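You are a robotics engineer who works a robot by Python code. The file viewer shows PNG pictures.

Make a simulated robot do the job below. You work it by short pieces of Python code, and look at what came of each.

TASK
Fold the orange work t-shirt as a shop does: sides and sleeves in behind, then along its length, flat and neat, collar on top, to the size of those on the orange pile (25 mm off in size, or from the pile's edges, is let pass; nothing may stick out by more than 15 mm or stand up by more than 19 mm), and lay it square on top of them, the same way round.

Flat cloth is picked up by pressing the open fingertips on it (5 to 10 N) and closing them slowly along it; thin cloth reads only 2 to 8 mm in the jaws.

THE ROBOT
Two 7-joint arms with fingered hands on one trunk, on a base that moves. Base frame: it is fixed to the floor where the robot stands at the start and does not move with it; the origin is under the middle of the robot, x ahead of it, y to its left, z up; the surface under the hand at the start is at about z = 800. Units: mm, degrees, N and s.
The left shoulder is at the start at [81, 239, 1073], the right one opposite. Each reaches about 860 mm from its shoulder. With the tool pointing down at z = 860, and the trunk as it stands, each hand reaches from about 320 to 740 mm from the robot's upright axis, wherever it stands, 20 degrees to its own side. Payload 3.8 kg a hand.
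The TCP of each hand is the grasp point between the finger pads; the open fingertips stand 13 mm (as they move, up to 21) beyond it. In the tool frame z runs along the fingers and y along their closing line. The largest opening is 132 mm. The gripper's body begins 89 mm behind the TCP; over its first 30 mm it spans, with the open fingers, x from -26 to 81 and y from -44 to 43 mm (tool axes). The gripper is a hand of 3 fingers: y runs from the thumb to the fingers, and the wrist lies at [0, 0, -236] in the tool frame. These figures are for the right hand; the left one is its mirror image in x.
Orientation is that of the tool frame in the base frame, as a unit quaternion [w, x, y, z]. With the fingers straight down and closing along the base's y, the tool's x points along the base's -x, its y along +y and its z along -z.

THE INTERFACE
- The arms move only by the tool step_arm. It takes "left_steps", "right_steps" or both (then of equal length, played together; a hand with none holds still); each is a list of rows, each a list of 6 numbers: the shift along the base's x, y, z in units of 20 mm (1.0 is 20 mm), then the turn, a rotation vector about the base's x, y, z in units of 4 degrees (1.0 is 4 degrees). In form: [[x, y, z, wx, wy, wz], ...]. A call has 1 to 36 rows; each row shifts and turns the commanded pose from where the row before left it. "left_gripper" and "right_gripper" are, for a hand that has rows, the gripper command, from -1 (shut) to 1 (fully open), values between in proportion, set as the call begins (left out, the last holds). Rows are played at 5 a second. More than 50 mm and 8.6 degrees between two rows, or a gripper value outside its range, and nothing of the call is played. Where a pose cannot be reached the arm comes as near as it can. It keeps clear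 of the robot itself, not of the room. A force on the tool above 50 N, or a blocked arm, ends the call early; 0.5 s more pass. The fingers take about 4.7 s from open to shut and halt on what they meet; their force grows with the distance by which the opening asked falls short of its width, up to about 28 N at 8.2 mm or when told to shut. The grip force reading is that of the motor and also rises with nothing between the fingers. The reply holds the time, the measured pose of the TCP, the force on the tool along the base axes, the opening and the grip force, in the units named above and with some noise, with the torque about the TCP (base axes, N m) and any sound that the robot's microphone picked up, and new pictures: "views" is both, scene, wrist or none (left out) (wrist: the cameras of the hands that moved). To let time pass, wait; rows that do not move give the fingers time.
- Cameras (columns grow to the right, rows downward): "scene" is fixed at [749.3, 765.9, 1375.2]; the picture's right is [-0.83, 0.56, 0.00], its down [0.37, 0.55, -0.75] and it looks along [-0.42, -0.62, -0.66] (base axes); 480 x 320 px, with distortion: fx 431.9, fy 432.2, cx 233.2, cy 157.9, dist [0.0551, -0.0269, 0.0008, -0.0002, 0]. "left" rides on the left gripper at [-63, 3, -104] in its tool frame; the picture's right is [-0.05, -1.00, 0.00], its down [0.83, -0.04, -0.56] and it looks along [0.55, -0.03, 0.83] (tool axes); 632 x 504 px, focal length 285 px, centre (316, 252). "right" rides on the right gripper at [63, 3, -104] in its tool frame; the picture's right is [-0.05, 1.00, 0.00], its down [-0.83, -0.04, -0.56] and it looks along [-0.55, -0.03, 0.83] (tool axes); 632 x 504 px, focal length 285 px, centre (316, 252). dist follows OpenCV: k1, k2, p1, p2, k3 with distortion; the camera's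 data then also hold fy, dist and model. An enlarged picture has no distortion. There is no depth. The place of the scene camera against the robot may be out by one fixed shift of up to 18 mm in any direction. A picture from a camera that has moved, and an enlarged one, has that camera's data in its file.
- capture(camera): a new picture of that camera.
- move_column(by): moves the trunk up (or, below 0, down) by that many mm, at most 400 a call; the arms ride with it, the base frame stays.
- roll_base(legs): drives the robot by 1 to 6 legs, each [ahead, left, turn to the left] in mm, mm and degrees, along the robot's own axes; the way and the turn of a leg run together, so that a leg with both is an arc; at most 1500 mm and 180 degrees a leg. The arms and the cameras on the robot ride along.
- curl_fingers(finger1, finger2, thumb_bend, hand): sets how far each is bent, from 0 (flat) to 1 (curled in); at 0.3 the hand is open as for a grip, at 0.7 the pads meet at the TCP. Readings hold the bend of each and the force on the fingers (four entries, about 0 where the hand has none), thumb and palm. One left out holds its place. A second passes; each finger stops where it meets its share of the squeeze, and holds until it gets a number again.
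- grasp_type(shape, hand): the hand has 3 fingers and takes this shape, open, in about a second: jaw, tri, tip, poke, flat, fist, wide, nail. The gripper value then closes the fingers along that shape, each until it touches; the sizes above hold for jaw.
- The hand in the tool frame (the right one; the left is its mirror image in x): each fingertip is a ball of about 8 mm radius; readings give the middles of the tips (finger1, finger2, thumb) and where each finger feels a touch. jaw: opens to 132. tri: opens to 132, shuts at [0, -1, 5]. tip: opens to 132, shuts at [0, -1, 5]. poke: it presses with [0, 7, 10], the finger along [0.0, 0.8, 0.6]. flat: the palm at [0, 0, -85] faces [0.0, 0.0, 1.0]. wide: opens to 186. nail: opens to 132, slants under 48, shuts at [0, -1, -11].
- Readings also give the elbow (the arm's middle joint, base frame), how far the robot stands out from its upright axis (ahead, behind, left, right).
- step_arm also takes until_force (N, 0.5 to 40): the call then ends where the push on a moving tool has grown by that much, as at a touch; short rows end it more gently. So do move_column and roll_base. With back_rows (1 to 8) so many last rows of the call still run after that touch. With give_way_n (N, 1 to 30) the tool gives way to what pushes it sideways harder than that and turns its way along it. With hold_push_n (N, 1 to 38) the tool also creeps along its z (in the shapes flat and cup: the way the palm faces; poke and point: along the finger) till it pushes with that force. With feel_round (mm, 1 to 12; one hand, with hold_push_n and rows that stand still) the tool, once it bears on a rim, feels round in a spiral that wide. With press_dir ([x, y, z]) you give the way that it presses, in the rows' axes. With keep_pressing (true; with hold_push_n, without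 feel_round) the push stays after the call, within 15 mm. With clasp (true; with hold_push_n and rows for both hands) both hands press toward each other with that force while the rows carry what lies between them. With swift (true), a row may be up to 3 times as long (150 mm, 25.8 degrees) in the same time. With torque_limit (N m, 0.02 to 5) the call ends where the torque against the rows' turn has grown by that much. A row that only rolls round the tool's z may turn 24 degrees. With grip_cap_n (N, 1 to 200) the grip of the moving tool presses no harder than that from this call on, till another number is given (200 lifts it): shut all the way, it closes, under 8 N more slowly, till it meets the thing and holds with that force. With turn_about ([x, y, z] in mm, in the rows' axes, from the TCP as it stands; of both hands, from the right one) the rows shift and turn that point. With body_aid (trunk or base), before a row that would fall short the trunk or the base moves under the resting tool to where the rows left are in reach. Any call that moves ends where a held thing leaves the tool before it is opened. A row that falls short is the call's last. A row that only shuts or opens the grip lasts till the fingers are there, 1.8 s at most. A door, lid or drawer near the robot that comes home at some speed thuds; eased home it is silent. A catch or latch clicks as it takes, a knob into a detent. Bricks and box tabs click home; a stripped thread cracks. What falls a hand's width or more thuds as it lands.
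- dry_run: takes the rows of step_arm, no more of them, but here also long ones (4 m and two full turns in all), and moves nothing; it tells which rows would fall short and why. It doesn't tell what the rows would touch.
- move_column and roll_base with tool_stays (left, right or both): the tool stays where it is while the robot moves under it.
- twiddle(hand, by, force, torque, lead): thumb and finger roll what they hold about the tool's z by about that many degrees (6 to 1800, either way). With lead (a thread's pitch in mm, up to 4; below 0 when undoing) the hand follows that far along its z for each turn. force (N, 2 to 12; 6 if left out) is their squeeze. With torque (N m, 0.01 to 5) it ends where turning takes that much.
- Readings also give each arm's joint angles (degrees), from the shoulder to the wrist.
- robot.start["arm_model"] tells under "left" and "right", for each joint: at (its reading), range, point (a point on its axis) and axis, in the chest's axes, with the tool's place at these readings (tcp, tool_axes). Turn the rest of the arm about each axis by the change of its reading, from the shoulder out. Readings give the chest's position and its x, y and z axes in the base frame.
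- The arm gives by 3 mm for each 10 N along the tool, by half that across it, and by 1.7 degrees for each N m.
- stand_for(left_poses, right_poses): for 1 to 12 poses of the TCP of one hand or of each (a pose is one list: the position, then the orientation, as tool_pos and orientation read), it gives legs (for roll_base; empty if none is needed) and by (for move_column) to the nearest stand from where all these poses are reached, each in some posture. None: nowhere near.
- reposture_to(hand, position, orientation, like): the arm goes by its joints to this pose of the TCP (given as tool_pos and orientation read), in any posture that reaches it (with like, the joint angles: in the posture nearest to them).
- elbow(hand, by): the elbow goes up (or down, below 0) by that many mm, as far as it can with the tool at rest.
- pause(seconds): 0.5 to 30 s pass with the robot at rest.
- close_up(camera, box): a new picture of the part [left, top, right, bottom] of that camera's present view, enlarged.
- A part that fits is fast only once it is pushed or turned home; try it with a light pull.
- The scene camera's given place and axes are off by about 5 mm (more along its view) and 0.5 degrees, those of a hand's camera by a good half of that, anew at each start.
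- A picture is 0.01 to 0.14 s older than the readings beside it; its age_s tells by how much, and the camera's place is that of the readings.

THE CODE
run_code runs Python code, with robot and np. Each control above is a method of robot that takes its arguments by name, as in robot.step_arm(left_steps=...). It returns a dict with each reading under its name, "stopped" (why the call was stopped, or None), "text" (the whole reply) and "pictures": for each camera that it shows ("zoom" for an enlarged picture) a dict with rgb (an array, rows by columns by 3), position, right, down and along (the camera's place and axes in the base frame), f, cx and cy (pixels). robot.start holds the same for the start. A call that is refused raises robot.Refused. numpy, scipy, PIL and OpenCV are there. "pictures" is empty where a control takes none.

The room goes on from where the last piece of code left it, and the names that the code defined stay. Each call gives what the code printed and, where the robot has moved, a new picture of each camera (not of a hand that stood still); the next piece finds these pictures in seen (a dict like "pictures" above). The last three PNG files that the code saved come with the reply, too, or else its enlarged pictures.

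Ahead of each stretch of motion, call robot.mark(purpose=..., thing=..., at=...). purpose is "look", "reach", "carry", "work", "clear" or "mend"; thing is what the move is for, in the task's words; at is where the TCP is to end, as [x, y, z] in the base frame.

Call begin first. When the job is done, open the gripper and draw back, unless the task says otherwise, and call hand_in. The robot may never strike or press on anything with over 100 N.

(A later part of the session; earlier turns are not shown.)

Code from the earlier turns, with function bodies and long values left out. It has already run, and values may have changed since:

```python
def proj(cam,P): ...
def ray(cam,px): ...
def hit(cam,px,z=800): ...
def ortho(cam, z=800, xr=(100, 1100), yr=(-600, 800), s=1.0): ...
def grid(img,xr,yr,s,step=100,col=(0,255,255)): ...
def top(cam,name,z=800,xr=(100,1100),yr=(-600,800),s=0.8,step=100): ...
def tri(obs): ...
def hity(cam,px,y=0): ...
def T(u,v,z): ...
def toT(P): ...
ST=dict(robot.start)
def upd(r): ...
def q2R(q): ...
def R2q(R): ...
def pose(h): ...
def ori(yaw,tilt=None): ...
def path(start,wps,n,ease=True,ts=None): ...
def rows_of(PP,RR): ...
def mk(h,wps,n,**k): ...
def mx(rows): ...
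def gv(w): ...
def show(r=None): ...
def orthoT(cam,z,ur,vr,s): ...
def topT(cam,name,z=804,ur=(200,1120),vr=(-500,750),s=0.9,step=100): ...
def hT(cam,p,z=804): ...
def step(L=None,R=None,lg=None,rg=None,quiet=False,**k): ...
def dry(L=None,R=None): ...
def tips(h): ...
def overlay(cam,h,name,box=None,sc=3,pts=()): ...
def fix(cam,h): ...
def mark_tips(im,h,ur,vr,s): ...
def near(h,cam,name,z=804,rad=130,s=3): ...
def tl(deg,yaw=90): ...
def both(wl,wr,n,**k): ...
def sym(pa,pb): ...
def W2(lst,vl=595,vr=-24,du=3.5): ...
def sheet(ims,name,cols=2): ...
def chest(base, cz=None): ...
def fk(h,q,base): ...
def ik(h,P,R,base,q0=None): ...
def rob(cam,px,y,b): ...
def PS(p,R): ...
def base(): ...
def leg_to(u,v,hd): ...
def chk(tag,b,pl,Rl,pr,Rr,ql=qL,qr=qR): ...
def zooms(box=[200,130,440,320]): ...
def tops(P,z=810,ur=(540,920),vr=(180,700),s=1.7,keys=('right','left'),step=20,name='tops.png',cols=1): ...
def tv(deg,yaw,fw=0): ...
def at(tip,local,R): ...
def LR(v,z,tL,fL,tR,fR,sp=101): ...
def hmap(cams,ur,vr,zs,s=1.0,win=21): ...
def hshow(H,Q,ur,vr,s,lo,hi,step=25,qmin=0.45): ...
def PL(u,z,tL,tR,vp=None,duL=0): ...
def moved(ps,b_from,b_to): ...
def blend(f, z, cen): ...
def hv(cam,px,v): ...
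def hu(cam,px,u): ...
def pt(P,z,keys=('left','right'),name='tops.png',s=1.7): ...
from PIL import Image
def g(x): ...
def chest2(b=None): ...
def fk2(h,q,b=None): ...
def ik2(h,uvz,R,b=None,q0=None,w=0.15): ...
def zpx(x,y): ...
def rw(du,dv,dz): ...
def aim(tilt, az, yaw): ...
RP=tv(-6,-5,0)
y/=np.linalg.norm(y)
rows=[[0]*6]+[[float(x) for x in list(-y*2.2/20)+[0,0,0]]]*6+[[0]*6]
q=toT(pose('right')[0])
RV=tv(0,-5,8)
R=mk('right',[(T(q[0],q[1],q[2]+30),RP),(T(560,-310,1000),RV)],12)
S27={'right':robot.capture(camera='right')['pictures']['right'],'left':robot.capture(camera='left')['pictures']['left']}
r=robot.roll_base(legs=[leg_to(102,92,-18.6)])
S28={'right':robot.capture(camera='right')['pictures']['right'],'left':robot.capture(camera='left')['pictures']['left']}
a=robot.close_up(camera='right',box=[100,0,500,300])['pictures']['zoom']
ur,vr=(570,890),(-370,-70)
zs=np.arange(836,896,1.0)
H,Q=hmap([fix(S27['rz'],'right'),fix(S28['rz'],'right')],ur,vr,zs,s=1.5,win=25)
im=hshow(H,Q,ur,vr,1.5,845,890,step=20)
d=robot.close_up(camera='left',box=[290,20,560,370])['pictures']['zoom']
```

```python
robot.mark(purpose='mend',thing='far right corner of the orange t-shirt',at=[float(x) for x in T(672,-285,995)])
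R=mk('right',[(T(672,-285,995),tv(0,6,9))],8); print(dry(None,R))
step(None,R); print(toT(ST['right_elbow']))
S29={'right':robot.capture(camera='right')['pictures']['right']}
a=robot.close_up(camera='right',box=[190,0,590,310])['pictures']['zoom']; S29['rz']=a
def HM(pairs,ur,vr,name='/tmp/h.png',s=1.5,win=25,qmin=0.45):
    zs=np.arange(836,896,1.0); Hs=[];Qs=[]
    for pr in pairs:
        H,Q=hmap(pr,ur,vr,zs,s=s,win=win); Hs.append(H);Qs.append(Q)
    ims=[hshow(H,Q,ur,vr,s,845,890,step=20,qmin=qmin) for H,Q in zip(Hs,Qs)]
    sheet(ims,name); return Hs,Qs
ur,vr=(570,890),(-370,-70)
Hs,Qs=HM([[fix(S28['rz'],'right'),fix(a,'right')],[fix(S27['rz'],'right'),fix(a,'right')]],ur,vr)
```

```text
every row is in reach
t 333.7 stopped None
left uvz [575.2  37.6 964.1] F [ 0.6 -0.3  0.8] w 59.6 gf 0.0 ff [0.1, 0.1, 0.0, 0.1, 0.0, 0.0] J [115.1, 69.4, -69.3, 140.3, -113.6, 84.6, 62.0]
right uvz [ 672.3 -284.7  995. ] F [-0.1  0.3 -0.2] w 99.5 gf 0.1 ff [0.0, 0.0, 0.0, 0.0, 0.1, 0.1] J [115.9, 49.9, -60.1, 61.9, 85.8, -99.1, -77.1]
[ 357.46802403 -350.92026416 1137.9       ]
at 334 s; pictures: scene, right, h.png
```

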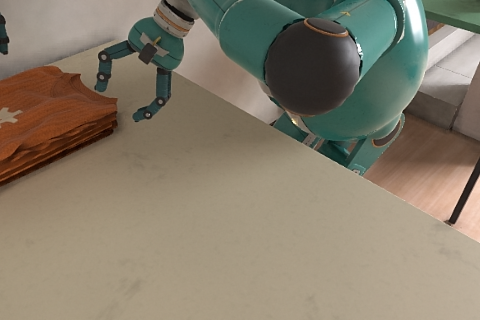

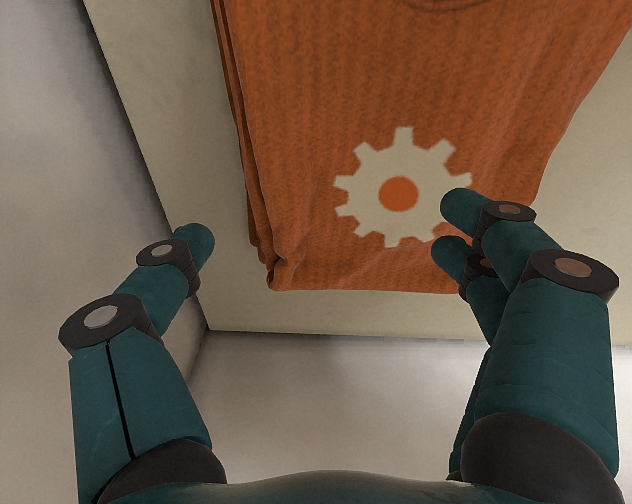

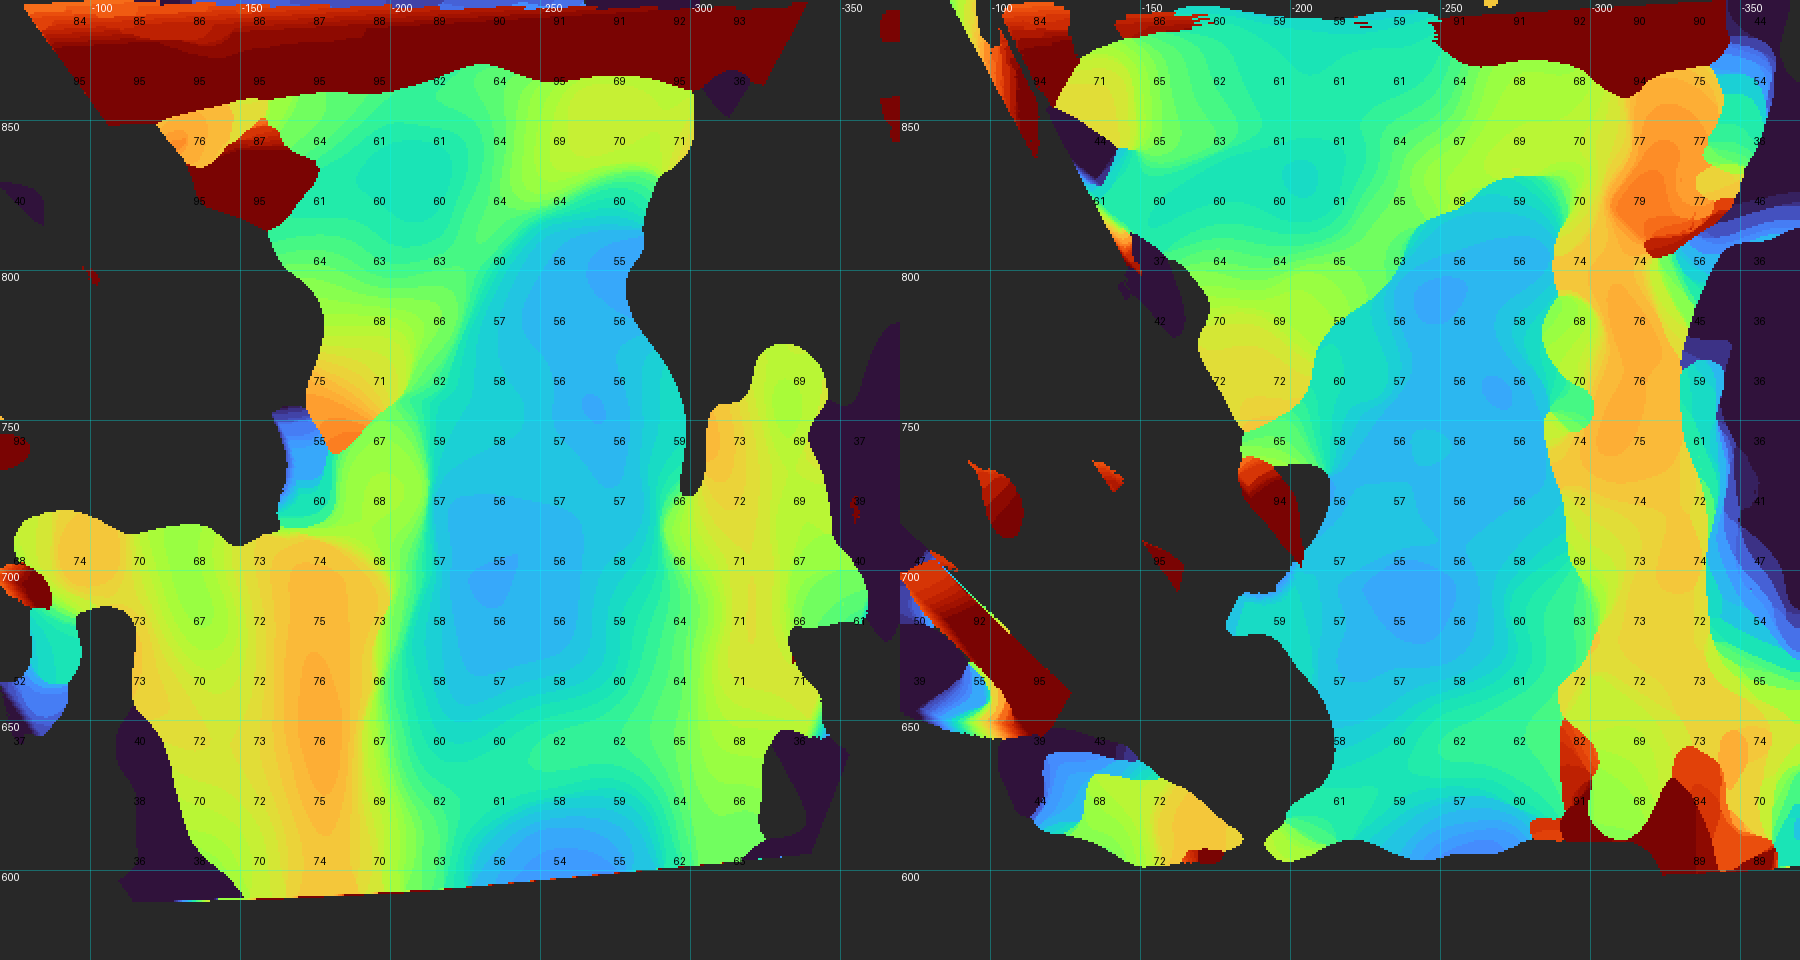

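```python
RT=tv(0,0,35)
for p in [(832,-316,870),(832,-330,862),(770,-314,865),(700,-316,865)]:
    print(p,ik2('right',p,RT))
R=mk('right',[(T(770,-305,945),tv(0,2,25)),(T(832,-314,900),RT)],14); print(dry(None,R+[rw(0,0,-20),rw(0,-14,-20)]))
Lb=robot.close_up(camera='left',box=[410,20,560,290])['pictures']['zoom']
```

```text
(832, -316, 870) (0.0, array([107.,  34., -61.,  31.,  77., -56., -89.]), array([ 398., -290., 1063.]), array([ 696., -316., 1064.]))
(832, -330, 862) (0.0, array([107.,  32., -61.,  26.,  79., -55., -94.]), array([ 401., -284., 1061.]), array([ 696., -330., 1056.]))
(770, -314, 865) (0.0, array([ 98.,  49., -59.,  65.,  69., -60., -71.]), array([ 341., -372., 1045.]), array([ 634., -314., 1059.]))
(700, -316, 865) (0.0, array([ 90.,  61., -56.,  88.,  66., -63., -60.]), array([ 285., -420., 1041.]), array([ 564., -316., 1059.]))
every row is in reach
at 334 s; pictures: scene, 402_zoom.png
```

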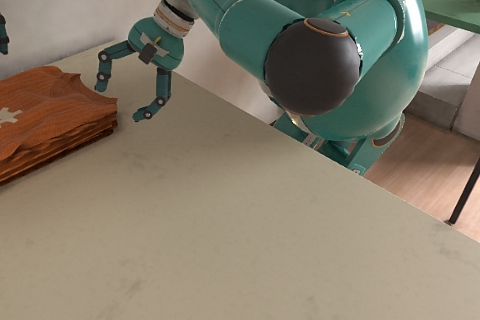

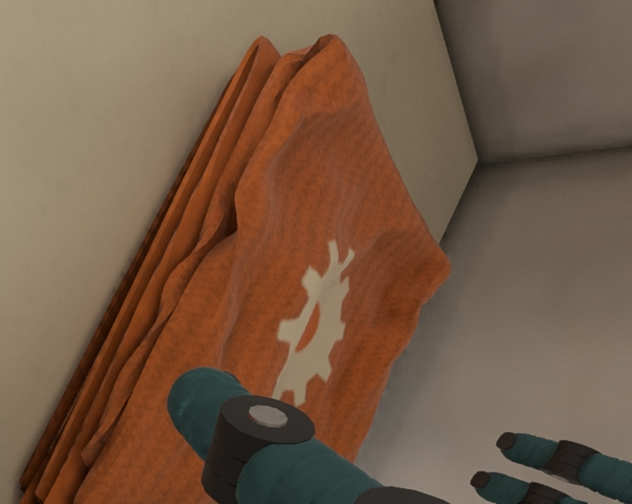

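```python
robot.mark(purpose='work',thing='far right corner of the orange t-shirt',at=[float(x) for x in T(832,-327,862)])
R=mk('right',[(T(770,-305,945),tv(0,2,25)),(T(832,-314,897),RT)],17)
step(None,R,rg=6,quiet=True)
z0=robot.close_up(camera='right',box=[200,100,440,320])['pictures']['zoom']
r=step(None,[rw(0,0,-4.5)]*10,until_force=4)
print([toT(t).round(1) for t in tips('right')])
z1=robot.close_up(camera='right',box=[200,100,440,320])['pictures']['zoom']
r=step(None,[rw(0,0,0)]+[rw(0,-3,0)]*4,hold_push_n=4.5,press_dir=[0,0,-1])
z2=robot.close_up(camera='right',box=[200,100,440,320])['pictures']['zoom']
q=toT(pose('right')[0])
r=step(None,mk('right',[(T(q[0],q[1],q[2]+22),RT),(T(800,-318,905),tv(0,0,29))],8)); print(toT(ST['right_elbow']))
z3=robot.close_up(camera='right',box=[200,100,440,320])['pictures']['zoom']
La=robot.close_up(camera='left',box=[410,20,560,290])['pictures']['zoom']
sheet([g(np.rot90(z['rgb'],2)) for z in (z0,z1,z2,z3)],'/tmp/o.png')
sheet([g(np.rot90(z['rgb'],1)) for z in (Lb,La)],'/tmp/p.png')
```

```text
t 339.8 stopped stopped in row 9 (right hand): the force on the tool changed by as much as was asked; the commanded pose now lies on the row's line, as far along as the tool got
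left uvz [574.9  37.7 964.1] F [ 0.5 -0.4  0.8] w 59.6 gf 0.0 ff [0.0, 0.0, 0.1, 0.0, 0.1, 0.1] J [115.2, 69.5, -69.2, 140.3, -113.5, 84.6, 62.0]
right uvz [ 831.9 -313.3  869.1] F [ 0.4 -0.5  2.9] w 5.2 gf 0.0 ff [0.0, 0.0, 0.1, 0.1, 0.0, 0.0] J [106.1, 33.3, -58.4, 31.7, 74.7, -57.1, -89.2]
[array([ 824.5, -303.7,  857.5]), array([ 845.4, -302.1,  871.1]), array([ 833.5, -324.7,  865.3])]
t 341.3 stopped None
left uvz [574.6  38.1 964.1] F [ 0.6 -0.6  0.8] w 59.6 gf 0.1 ff [0.0, 0.0, 0.0, 0.0, 0.0, 0.0] J [115.2, 69.5, -69.2, 140.3, -113.5, 84.6, 62.0]
right uvz [ 832.1 -323.7  869.3] F [-0.8  3.   4.8] w 6.1 gf 0.0 ff [0.1, 0.1, 0.1, 0.0, 0.0, 0.1] J [106.5, 32.7, -57.3, 28.1, 75.9, -56.9, -92.8]
t 343.7 stopped None
left uvz [574.8  37.5 964.1] F [ 0.5 -0.4  0.9] w 59.6 gf 0.1 ff [0.0, 0.0, 0.0, 0.0, 0.0, 0.0] J [115.2, 69.5, -69.2, 140.3, -113.5, 84.6, 62.0]
right uvz [ 798.5 -321.2  902.6] F [0.  0.1 0. ] w 5.2 gf 0.1 ff [0.0, 0.1, 0.0, 0.0, 0.1, 0.0] J [108.0, 38.7, -58.0, 40.0, 74.4, -68.6, -85.0]
[ 387.08631077 -312.99392648 1078.9       ]
at 344 s; pictures: scene, right, o.png, p.png
```

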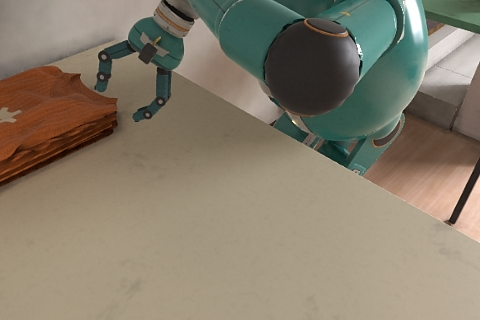

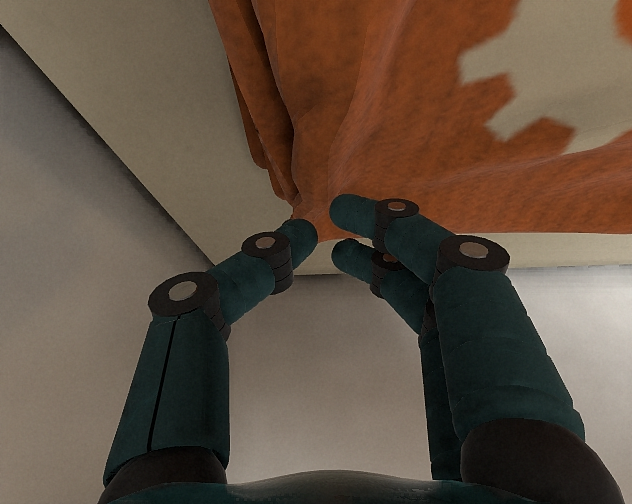

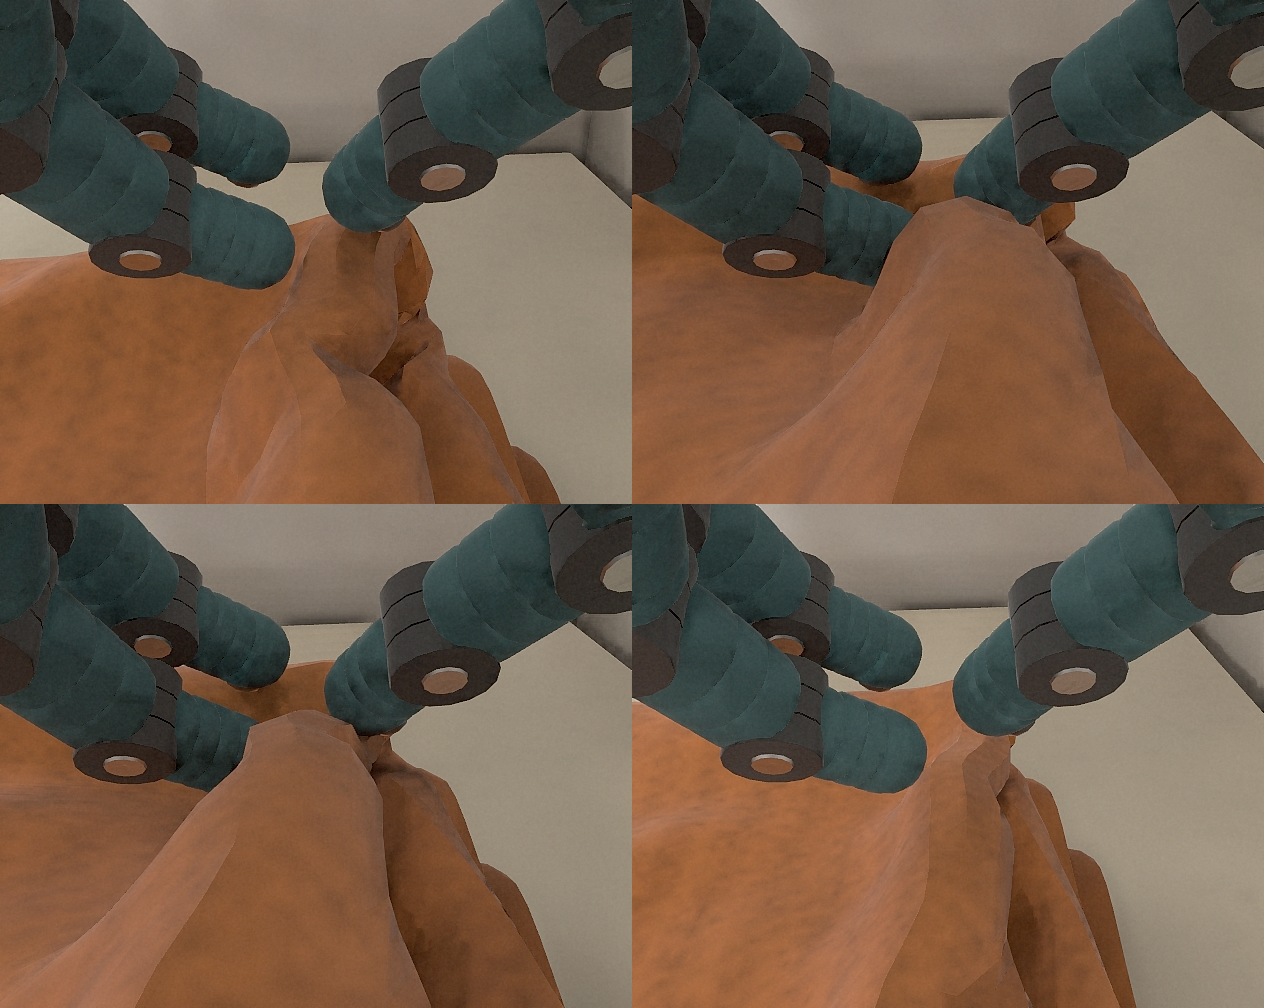

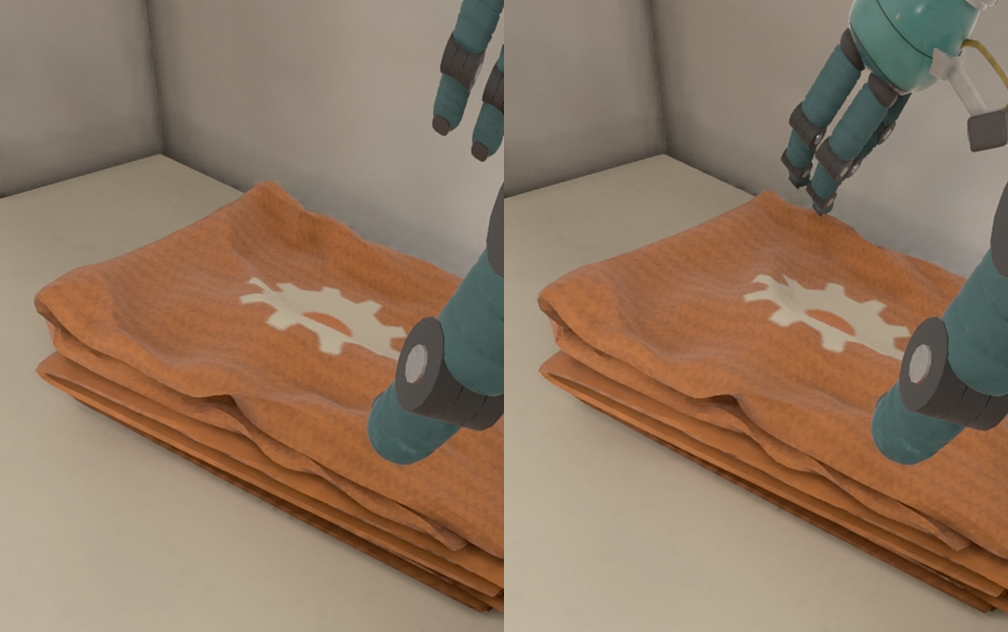

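```python
def pat_r(u,v,tilt,dv,f=4.5,ztop=888,n=6,rg=None):
    Rr_=tv(0,0,tilt)
    loc=np.array([[12,28,6],[-12,28,6]],float); mid=toT(Rr_.apply(loc.mean(0)))
    P0=np.array([u,v,ztop])-mid
    robot.mark(purpose='work',thing='right side of the orange t-shirt',at=[float(x) for x in T(P0[0],P0[1]+dv,P0[2]-28)])
    R=mk('right',[(T(P0[0],P0[1],P0[2]+6),Rr_)],n)
    r=step(None,R,rg=rg,quiet=True)
    r=step(None,[rw(0,0,-4.8)]*11,until_force=f-0.5,quiet=True)
    print('touch',[toT(t).round(1) for t in tips('right')],toT(ST['right_elbow']).round())
    if dv:
        r=step(None,[rw(0,0,0)]+[rw(0,dv/4,0)]*4,hold_push_n=f,press_dir=[0,0,-1],quiet=True)
    q=toT(pose('right')[0])
    step(None,mk('right',[(T(q[0],q[1],q[2]+30),Rr_)],5),quiet=True)
    return robot.close_up(camera='left',box=[410,20,560,290])['pictures']['zoom'],robot.capture(camera='right')['pictures']['right']
L1,R1=pat_r(772,-312,25,-12,rg=40,n=7)
sheet([g(np.rot90(z['rgb'],1)) for z in (La,L1)],'/tmp/p.png')
```

```text
touch [array([ 762.2, -310.7,  859.9]), array([ 783.8, -310.5,  869.2]), array([ 772.4, -367.7,  865.3])] [ 372. -337. 1061.]
at 351 s; pictures: scene, right, p.png
```

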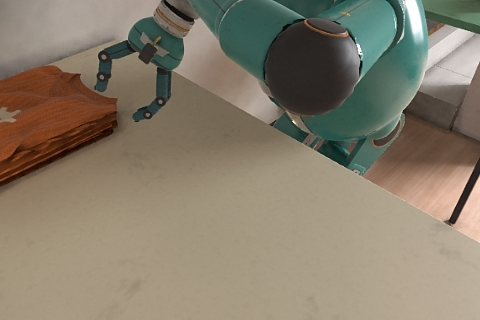

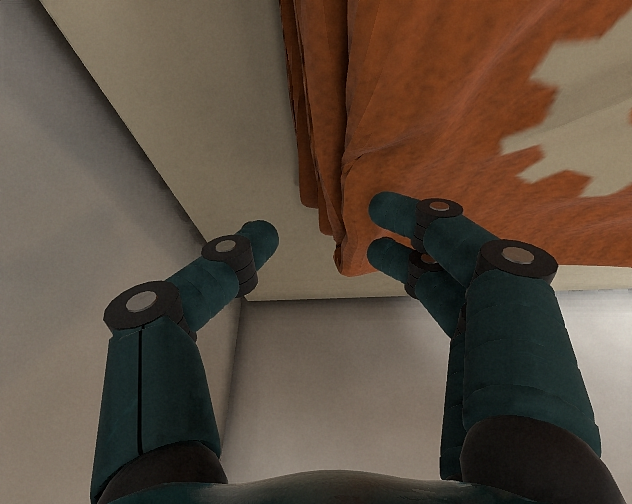

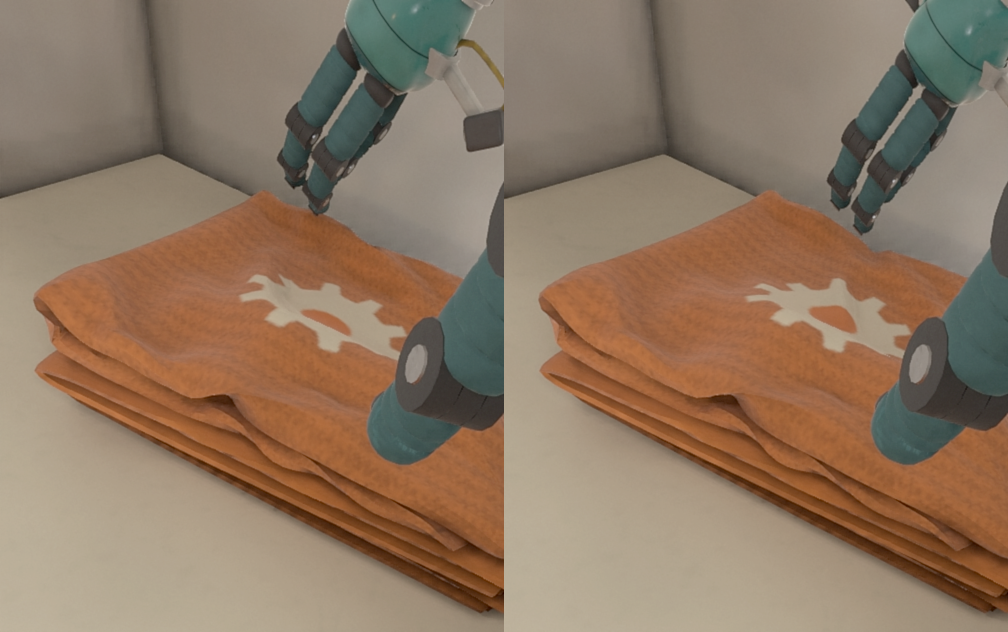

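```python
L2,R2=pat_r(716,-320,13,-9,n=7)
L3,R3=pat_r(660,-324,3,-5,n=7)
sheet([g(np.rot90(z['rgb'],1)) for z in (L2,L3)],'/tmp/p.png')
```

```text
touch [array([ 703.6, -321.2,  858.3]), array([ 727.2, -319.9,  863.1]), array([ 715.5, -377.1,  861.8])] [ 364. -347. 1066.]
touch [array([ 648.1, -324.6,  859.5]), array([ 672. , -323.4,  859.3]), array([ 660.4, -380.4,  860.2])] [ 351. -364. 1064.]
at 366 s; pictures: scene, right, p.png
```

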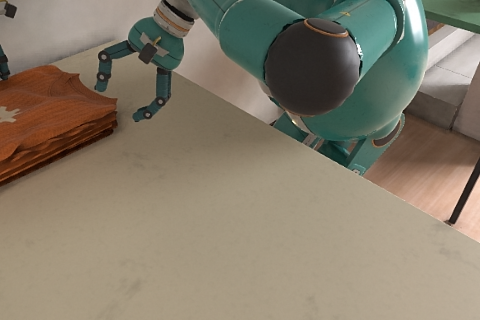

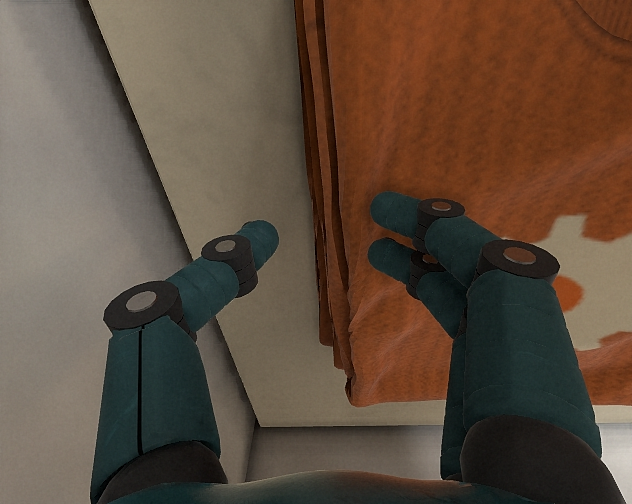

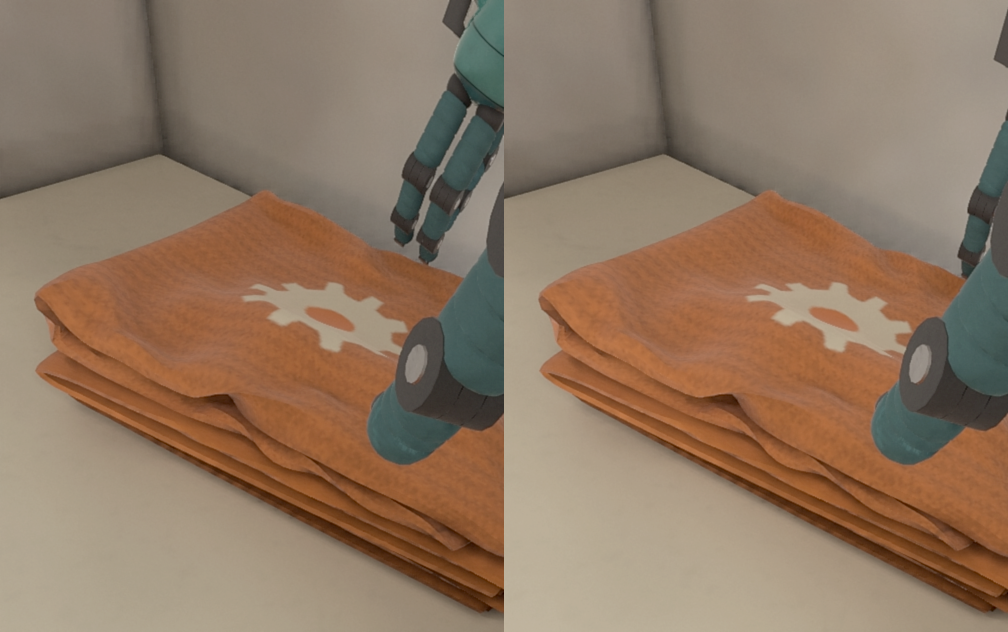

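```python
RK2=tv(28,90,-3.6)
robot.mark(purpose='work',thing='left ridge of the orange t-shirt',at=[float(x) for x in T(655,-183,866)])
wl=[(T(630,-90,945),aim(30,-65,60)),(T(655,-183,900),RK2)]
wr=[(T(660,-345,950),tv(0,0,5)),(T(640,-320,1000),tv(0,0,7))]
L,R=both(wl,wr,16); print(mx(L),dry(L,R))
step(L,R,lg=66,rg=100); print([toT(t).round(1) for t in tips('left')],toT(ST['right_elbow']))
b0=robot.close_up(camera='left',box=[60,0,600,340])['pictures']['zoom']
r=step([rw(0,0,-4.8)]*11,None,until_force=8); print([toT(t).round(1) for t in tips('left')])
b1=robot.capture(camera='right')['pictures']['right']
q=toT(pose('left')[0])
step(mk('left',[(T(q[0],q[1],900),RK2)],5),None,quiet=True)
b2=robot.close_up(camera='left',box=[60,0,600,340])['pictures']['zoom']
sheet([g(np.rot90(z['rgb'],2)) for z in (b0,b2)],'/tmp/p.png')
```

```text
(np.float64(20.3), np.float64(5.9)) every row is in reach
t 369.3 stopped None
left uvz [ 654.8 -182.9  900.4] F [ 0.5 -0.2  1.4] w 65.3 gf 0.1 ff [0.0, 0.0, 0.1, 0.1, 0.0, 0.0] J [108.7, 32.8, -62.7, 67.7, -87.0, 71.6, 75.3]
right uvz [ 640.2 -319.6 1000.4] F [-0.3 -0.  -0.4] w 97.4 gf 0.1 ff [0.0, 0.0, 0.1, 0.0, 0.0, 0.1] J [110.2, 53.4, -49.3, 66.1, 80.9, -106.9, -73.3]
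[array([ 614.8, -174.3,  893.3]), array([ 613.5, -196. ,  903.9]), array([ 696.3, -185.7,  893.8])] [ 340.78617553 -374.25555783 1119.2       ]
t 371.6 stopped stopped in row 9 (left hand): the force on the tool changed by as much as was asked; the commanded pose now lies on the row's line, as far along as the tool got
left uvz [ 654.8 -183.6  871.3] F [0.9 0.  4.8] w 65.7 gf 0.2 ff [0.0, 0.0, 0.0, 0.0, 0.0, 0.0] J [106.0, 32.3, -63.7, 68.2, -88.7, 68.7, 74.6]
right uvz [ 640.  -319.8 1000.5] F [-0.2  0.1 -0.2] w 97.4 gf 0.1 ff [0.1, 0.0, 0.1, 0.0, 0.0, 0.0] J [110.2, 53.3, -49.3, 65.9, 80.9, -106.9, -73.4]
[array([ 614.3, -174.3,  863.7]), array([ 613.5, -196.6,  874.7]), array([ 696.4, -186.6,  864.9])]
at 373 s; pictures: scene, right, left, p.png
```

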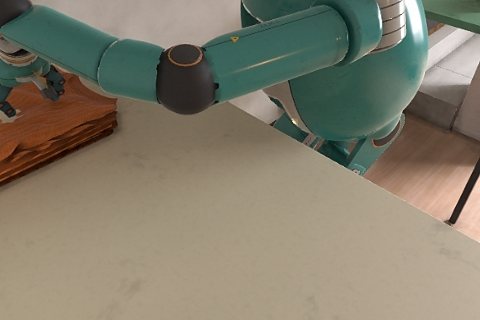

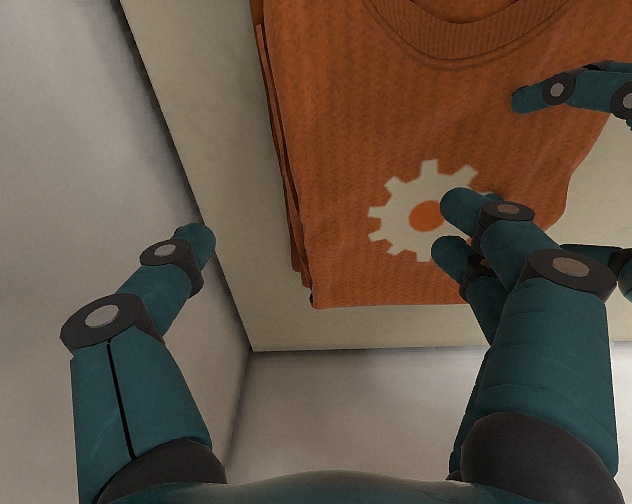

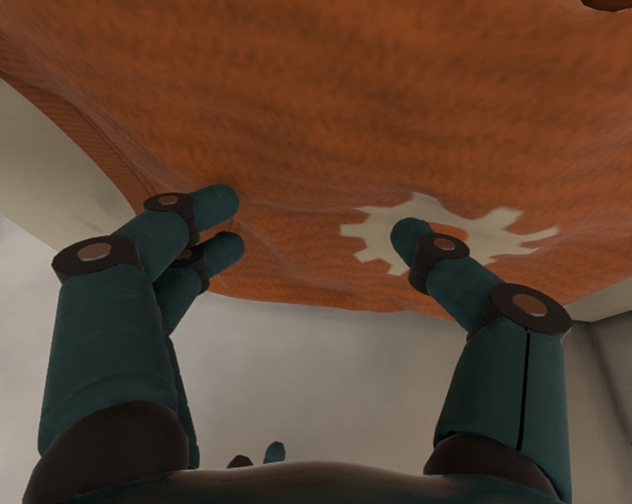

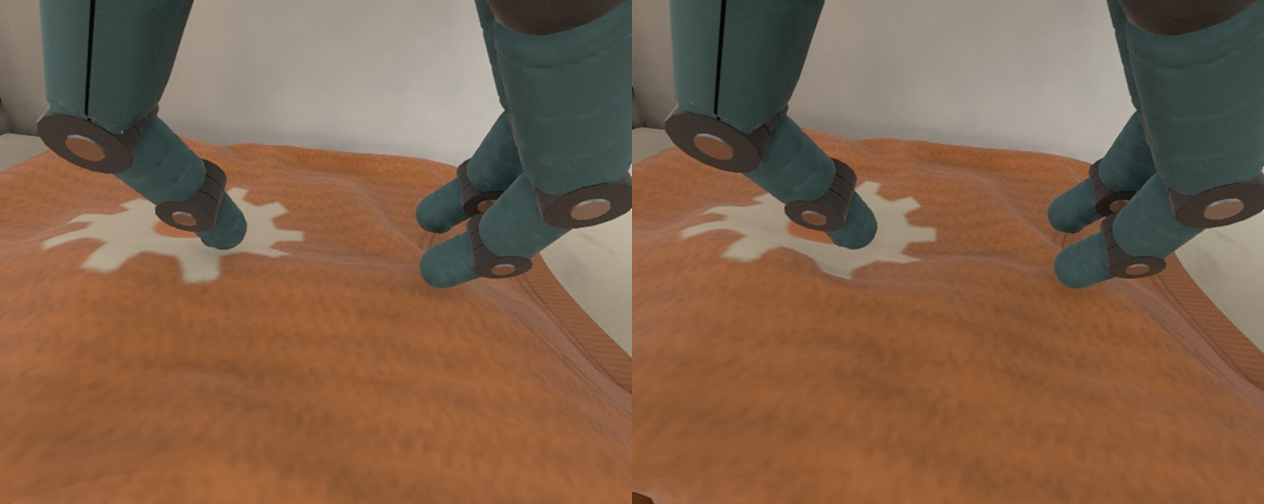

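```python
RK3=aim(40,-55,35)
robot.mark(purpose='work',thing='far left corner of the orange t-shirt',at=[float(x) for x in T(830,-125,905)])
wl=[(T(690,-120,935),aim(32,-80,75)),(T(770,-30,945),aim(36,-62,50))]
L=mk('left',wl,11); print(dry(L,None))
step(L,None,lg=30,quiet=True)
S30={'rz':robot.close_up(camera='right',box=[220,0,632,330])['pictures']['zoom'],'right':robot.capture(camera='right')['pictures']['right']}
robot.mark(purpose='look',thing='orange t-shirt on the pile',at=[float(x) for x in T(640,-205,1000)])
step(None,mk('right',[(T(640,-205,1000),tv(0,0,7))],8)); print(toT(ST['right_elbow']))
S31={'rz':robot.close_up(camera='right',box=[90,0,520,330])['pictures']['zoom'],'right':robot.capture(camera='right')['pictures']['right']}
ur,vr=(560,890),(-370,-70)
Hs,Qs=HM([[fix(S30['rz'],'right'),fix(S31['rz'],'right')]],ur,vr,s=2,win=31,qmin=0.4)
```

```text
every row is in reach
t 378.4 stopped None
left uvz [769.7 -30.  944.4] F [ 0.5 -0.5  1.1] w 30.0 gf 0.2 ff [0.0, 0.0, 0.0, 0.0, 0.0, 0.1] J [102.5, 59.3, -59.6, 87.2, -95.9, 63.6, 30.7]
right uvz [ 640.2 -204.8 1000.1] F [-0.3 -0.  -0.2] w 97.4 gf 0.0 ff [0.0, 0.0, 0.0, 0.0, 0.0, 0.1] J [115.6, 47.3, -57.2, 74.7, 87.1, -104.1, -56.0]
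[ 366.40823409 -341.66215183 1134.        ]
at 378 s; pictures: scene, right, left
```

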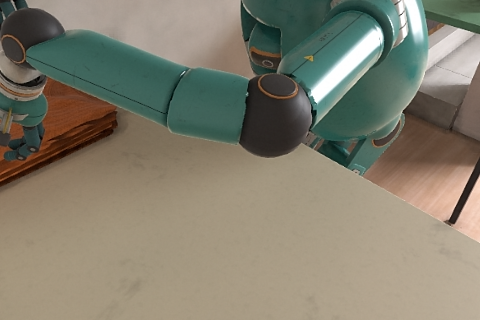

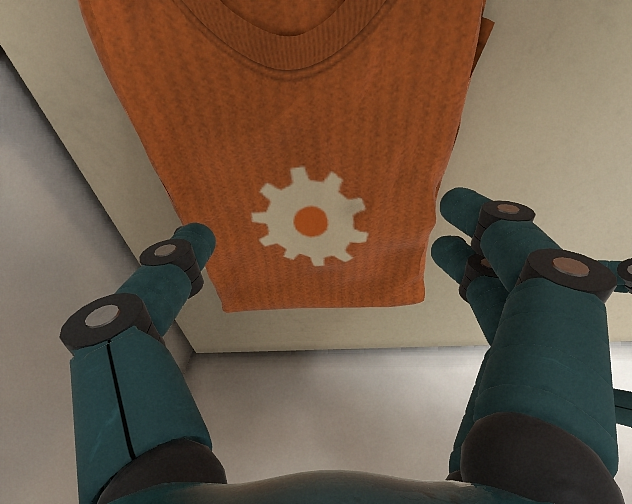

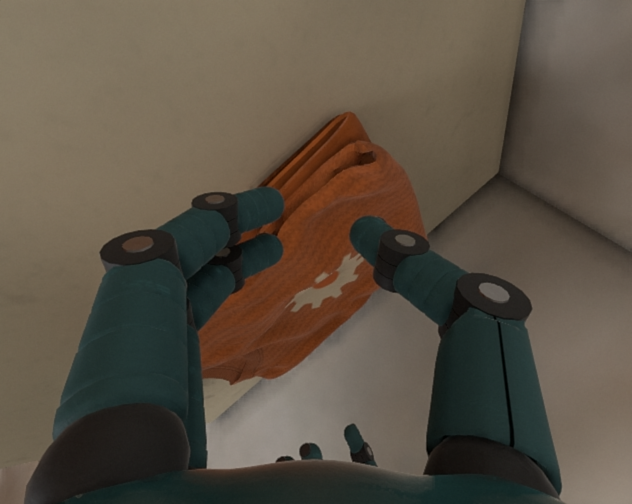

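View /tmp/h.png

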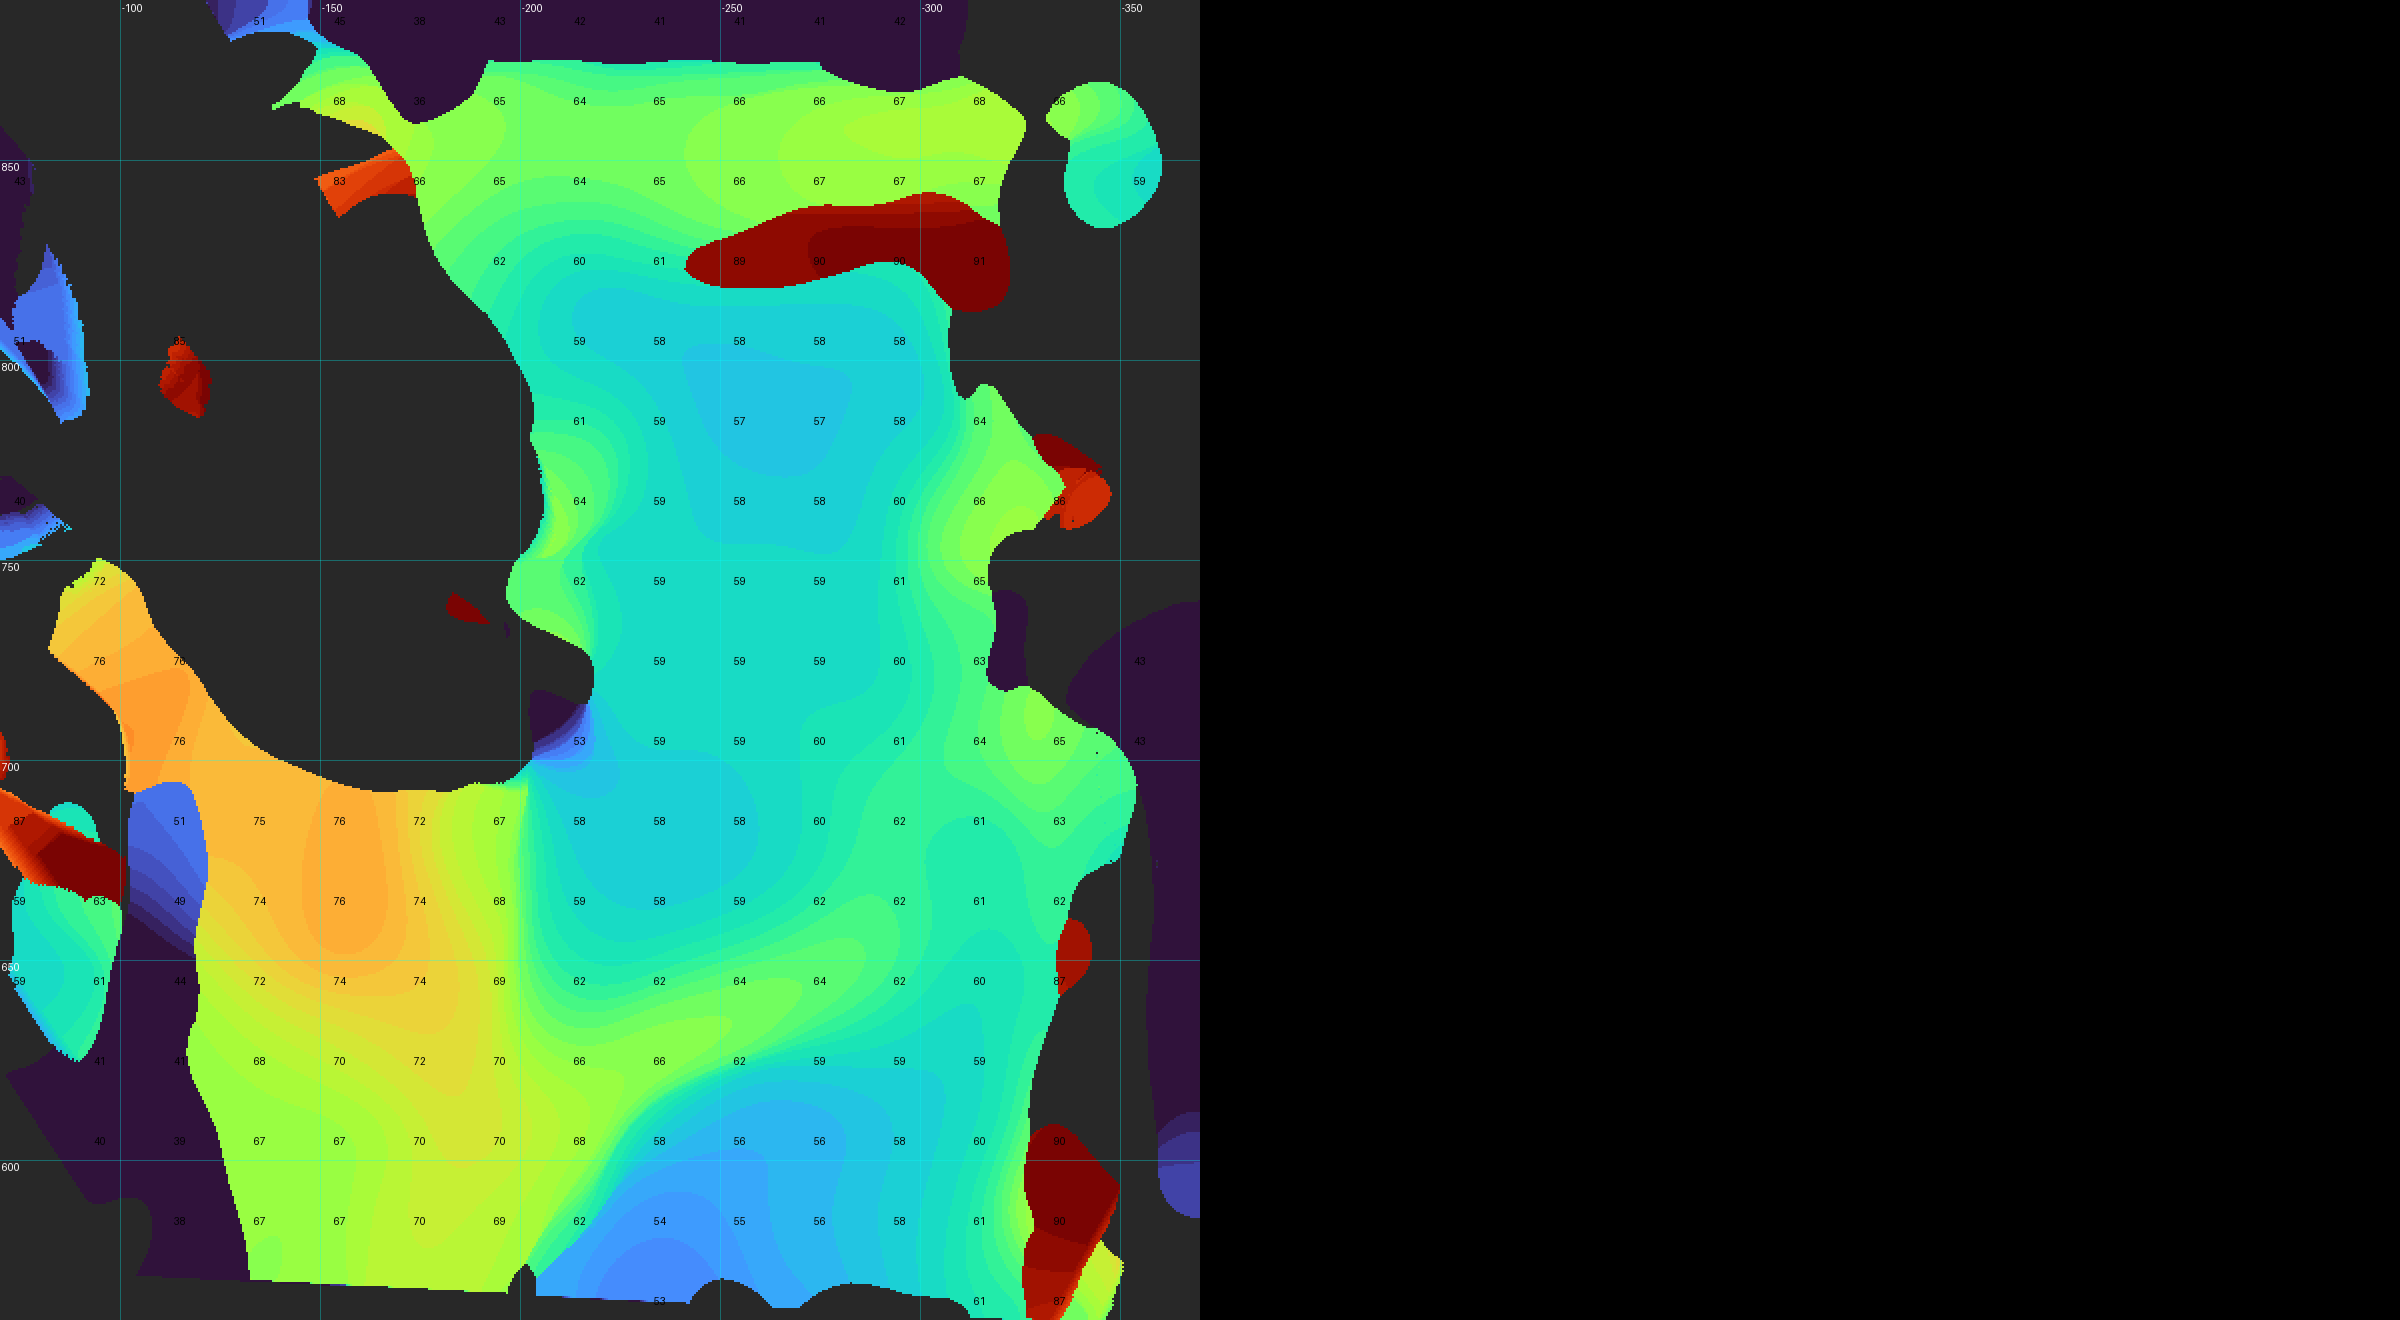

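```python
d=robot.close_up(camera='left',box=[190,90,450,400])['pictures']['zoom']; S31['lz']=d
Image.fromarray(g(np.rot90(d['rgb'],1))).resize((1008,1264),Image.LANCZOS).save('/tmp/zl2.png')
ur,vr=(480,900),(-400,-50)
sheet([g(grid(orthoT(fix(S[k],'right'),858,ur,vr,2.2),ur,vr,2.2,step=25)) for S,k in ((S30,'right'),(S31,'right'))],'/tmp/o2.png')
```

```text
at 378 s; pictures: zl2.png, o2.png
```

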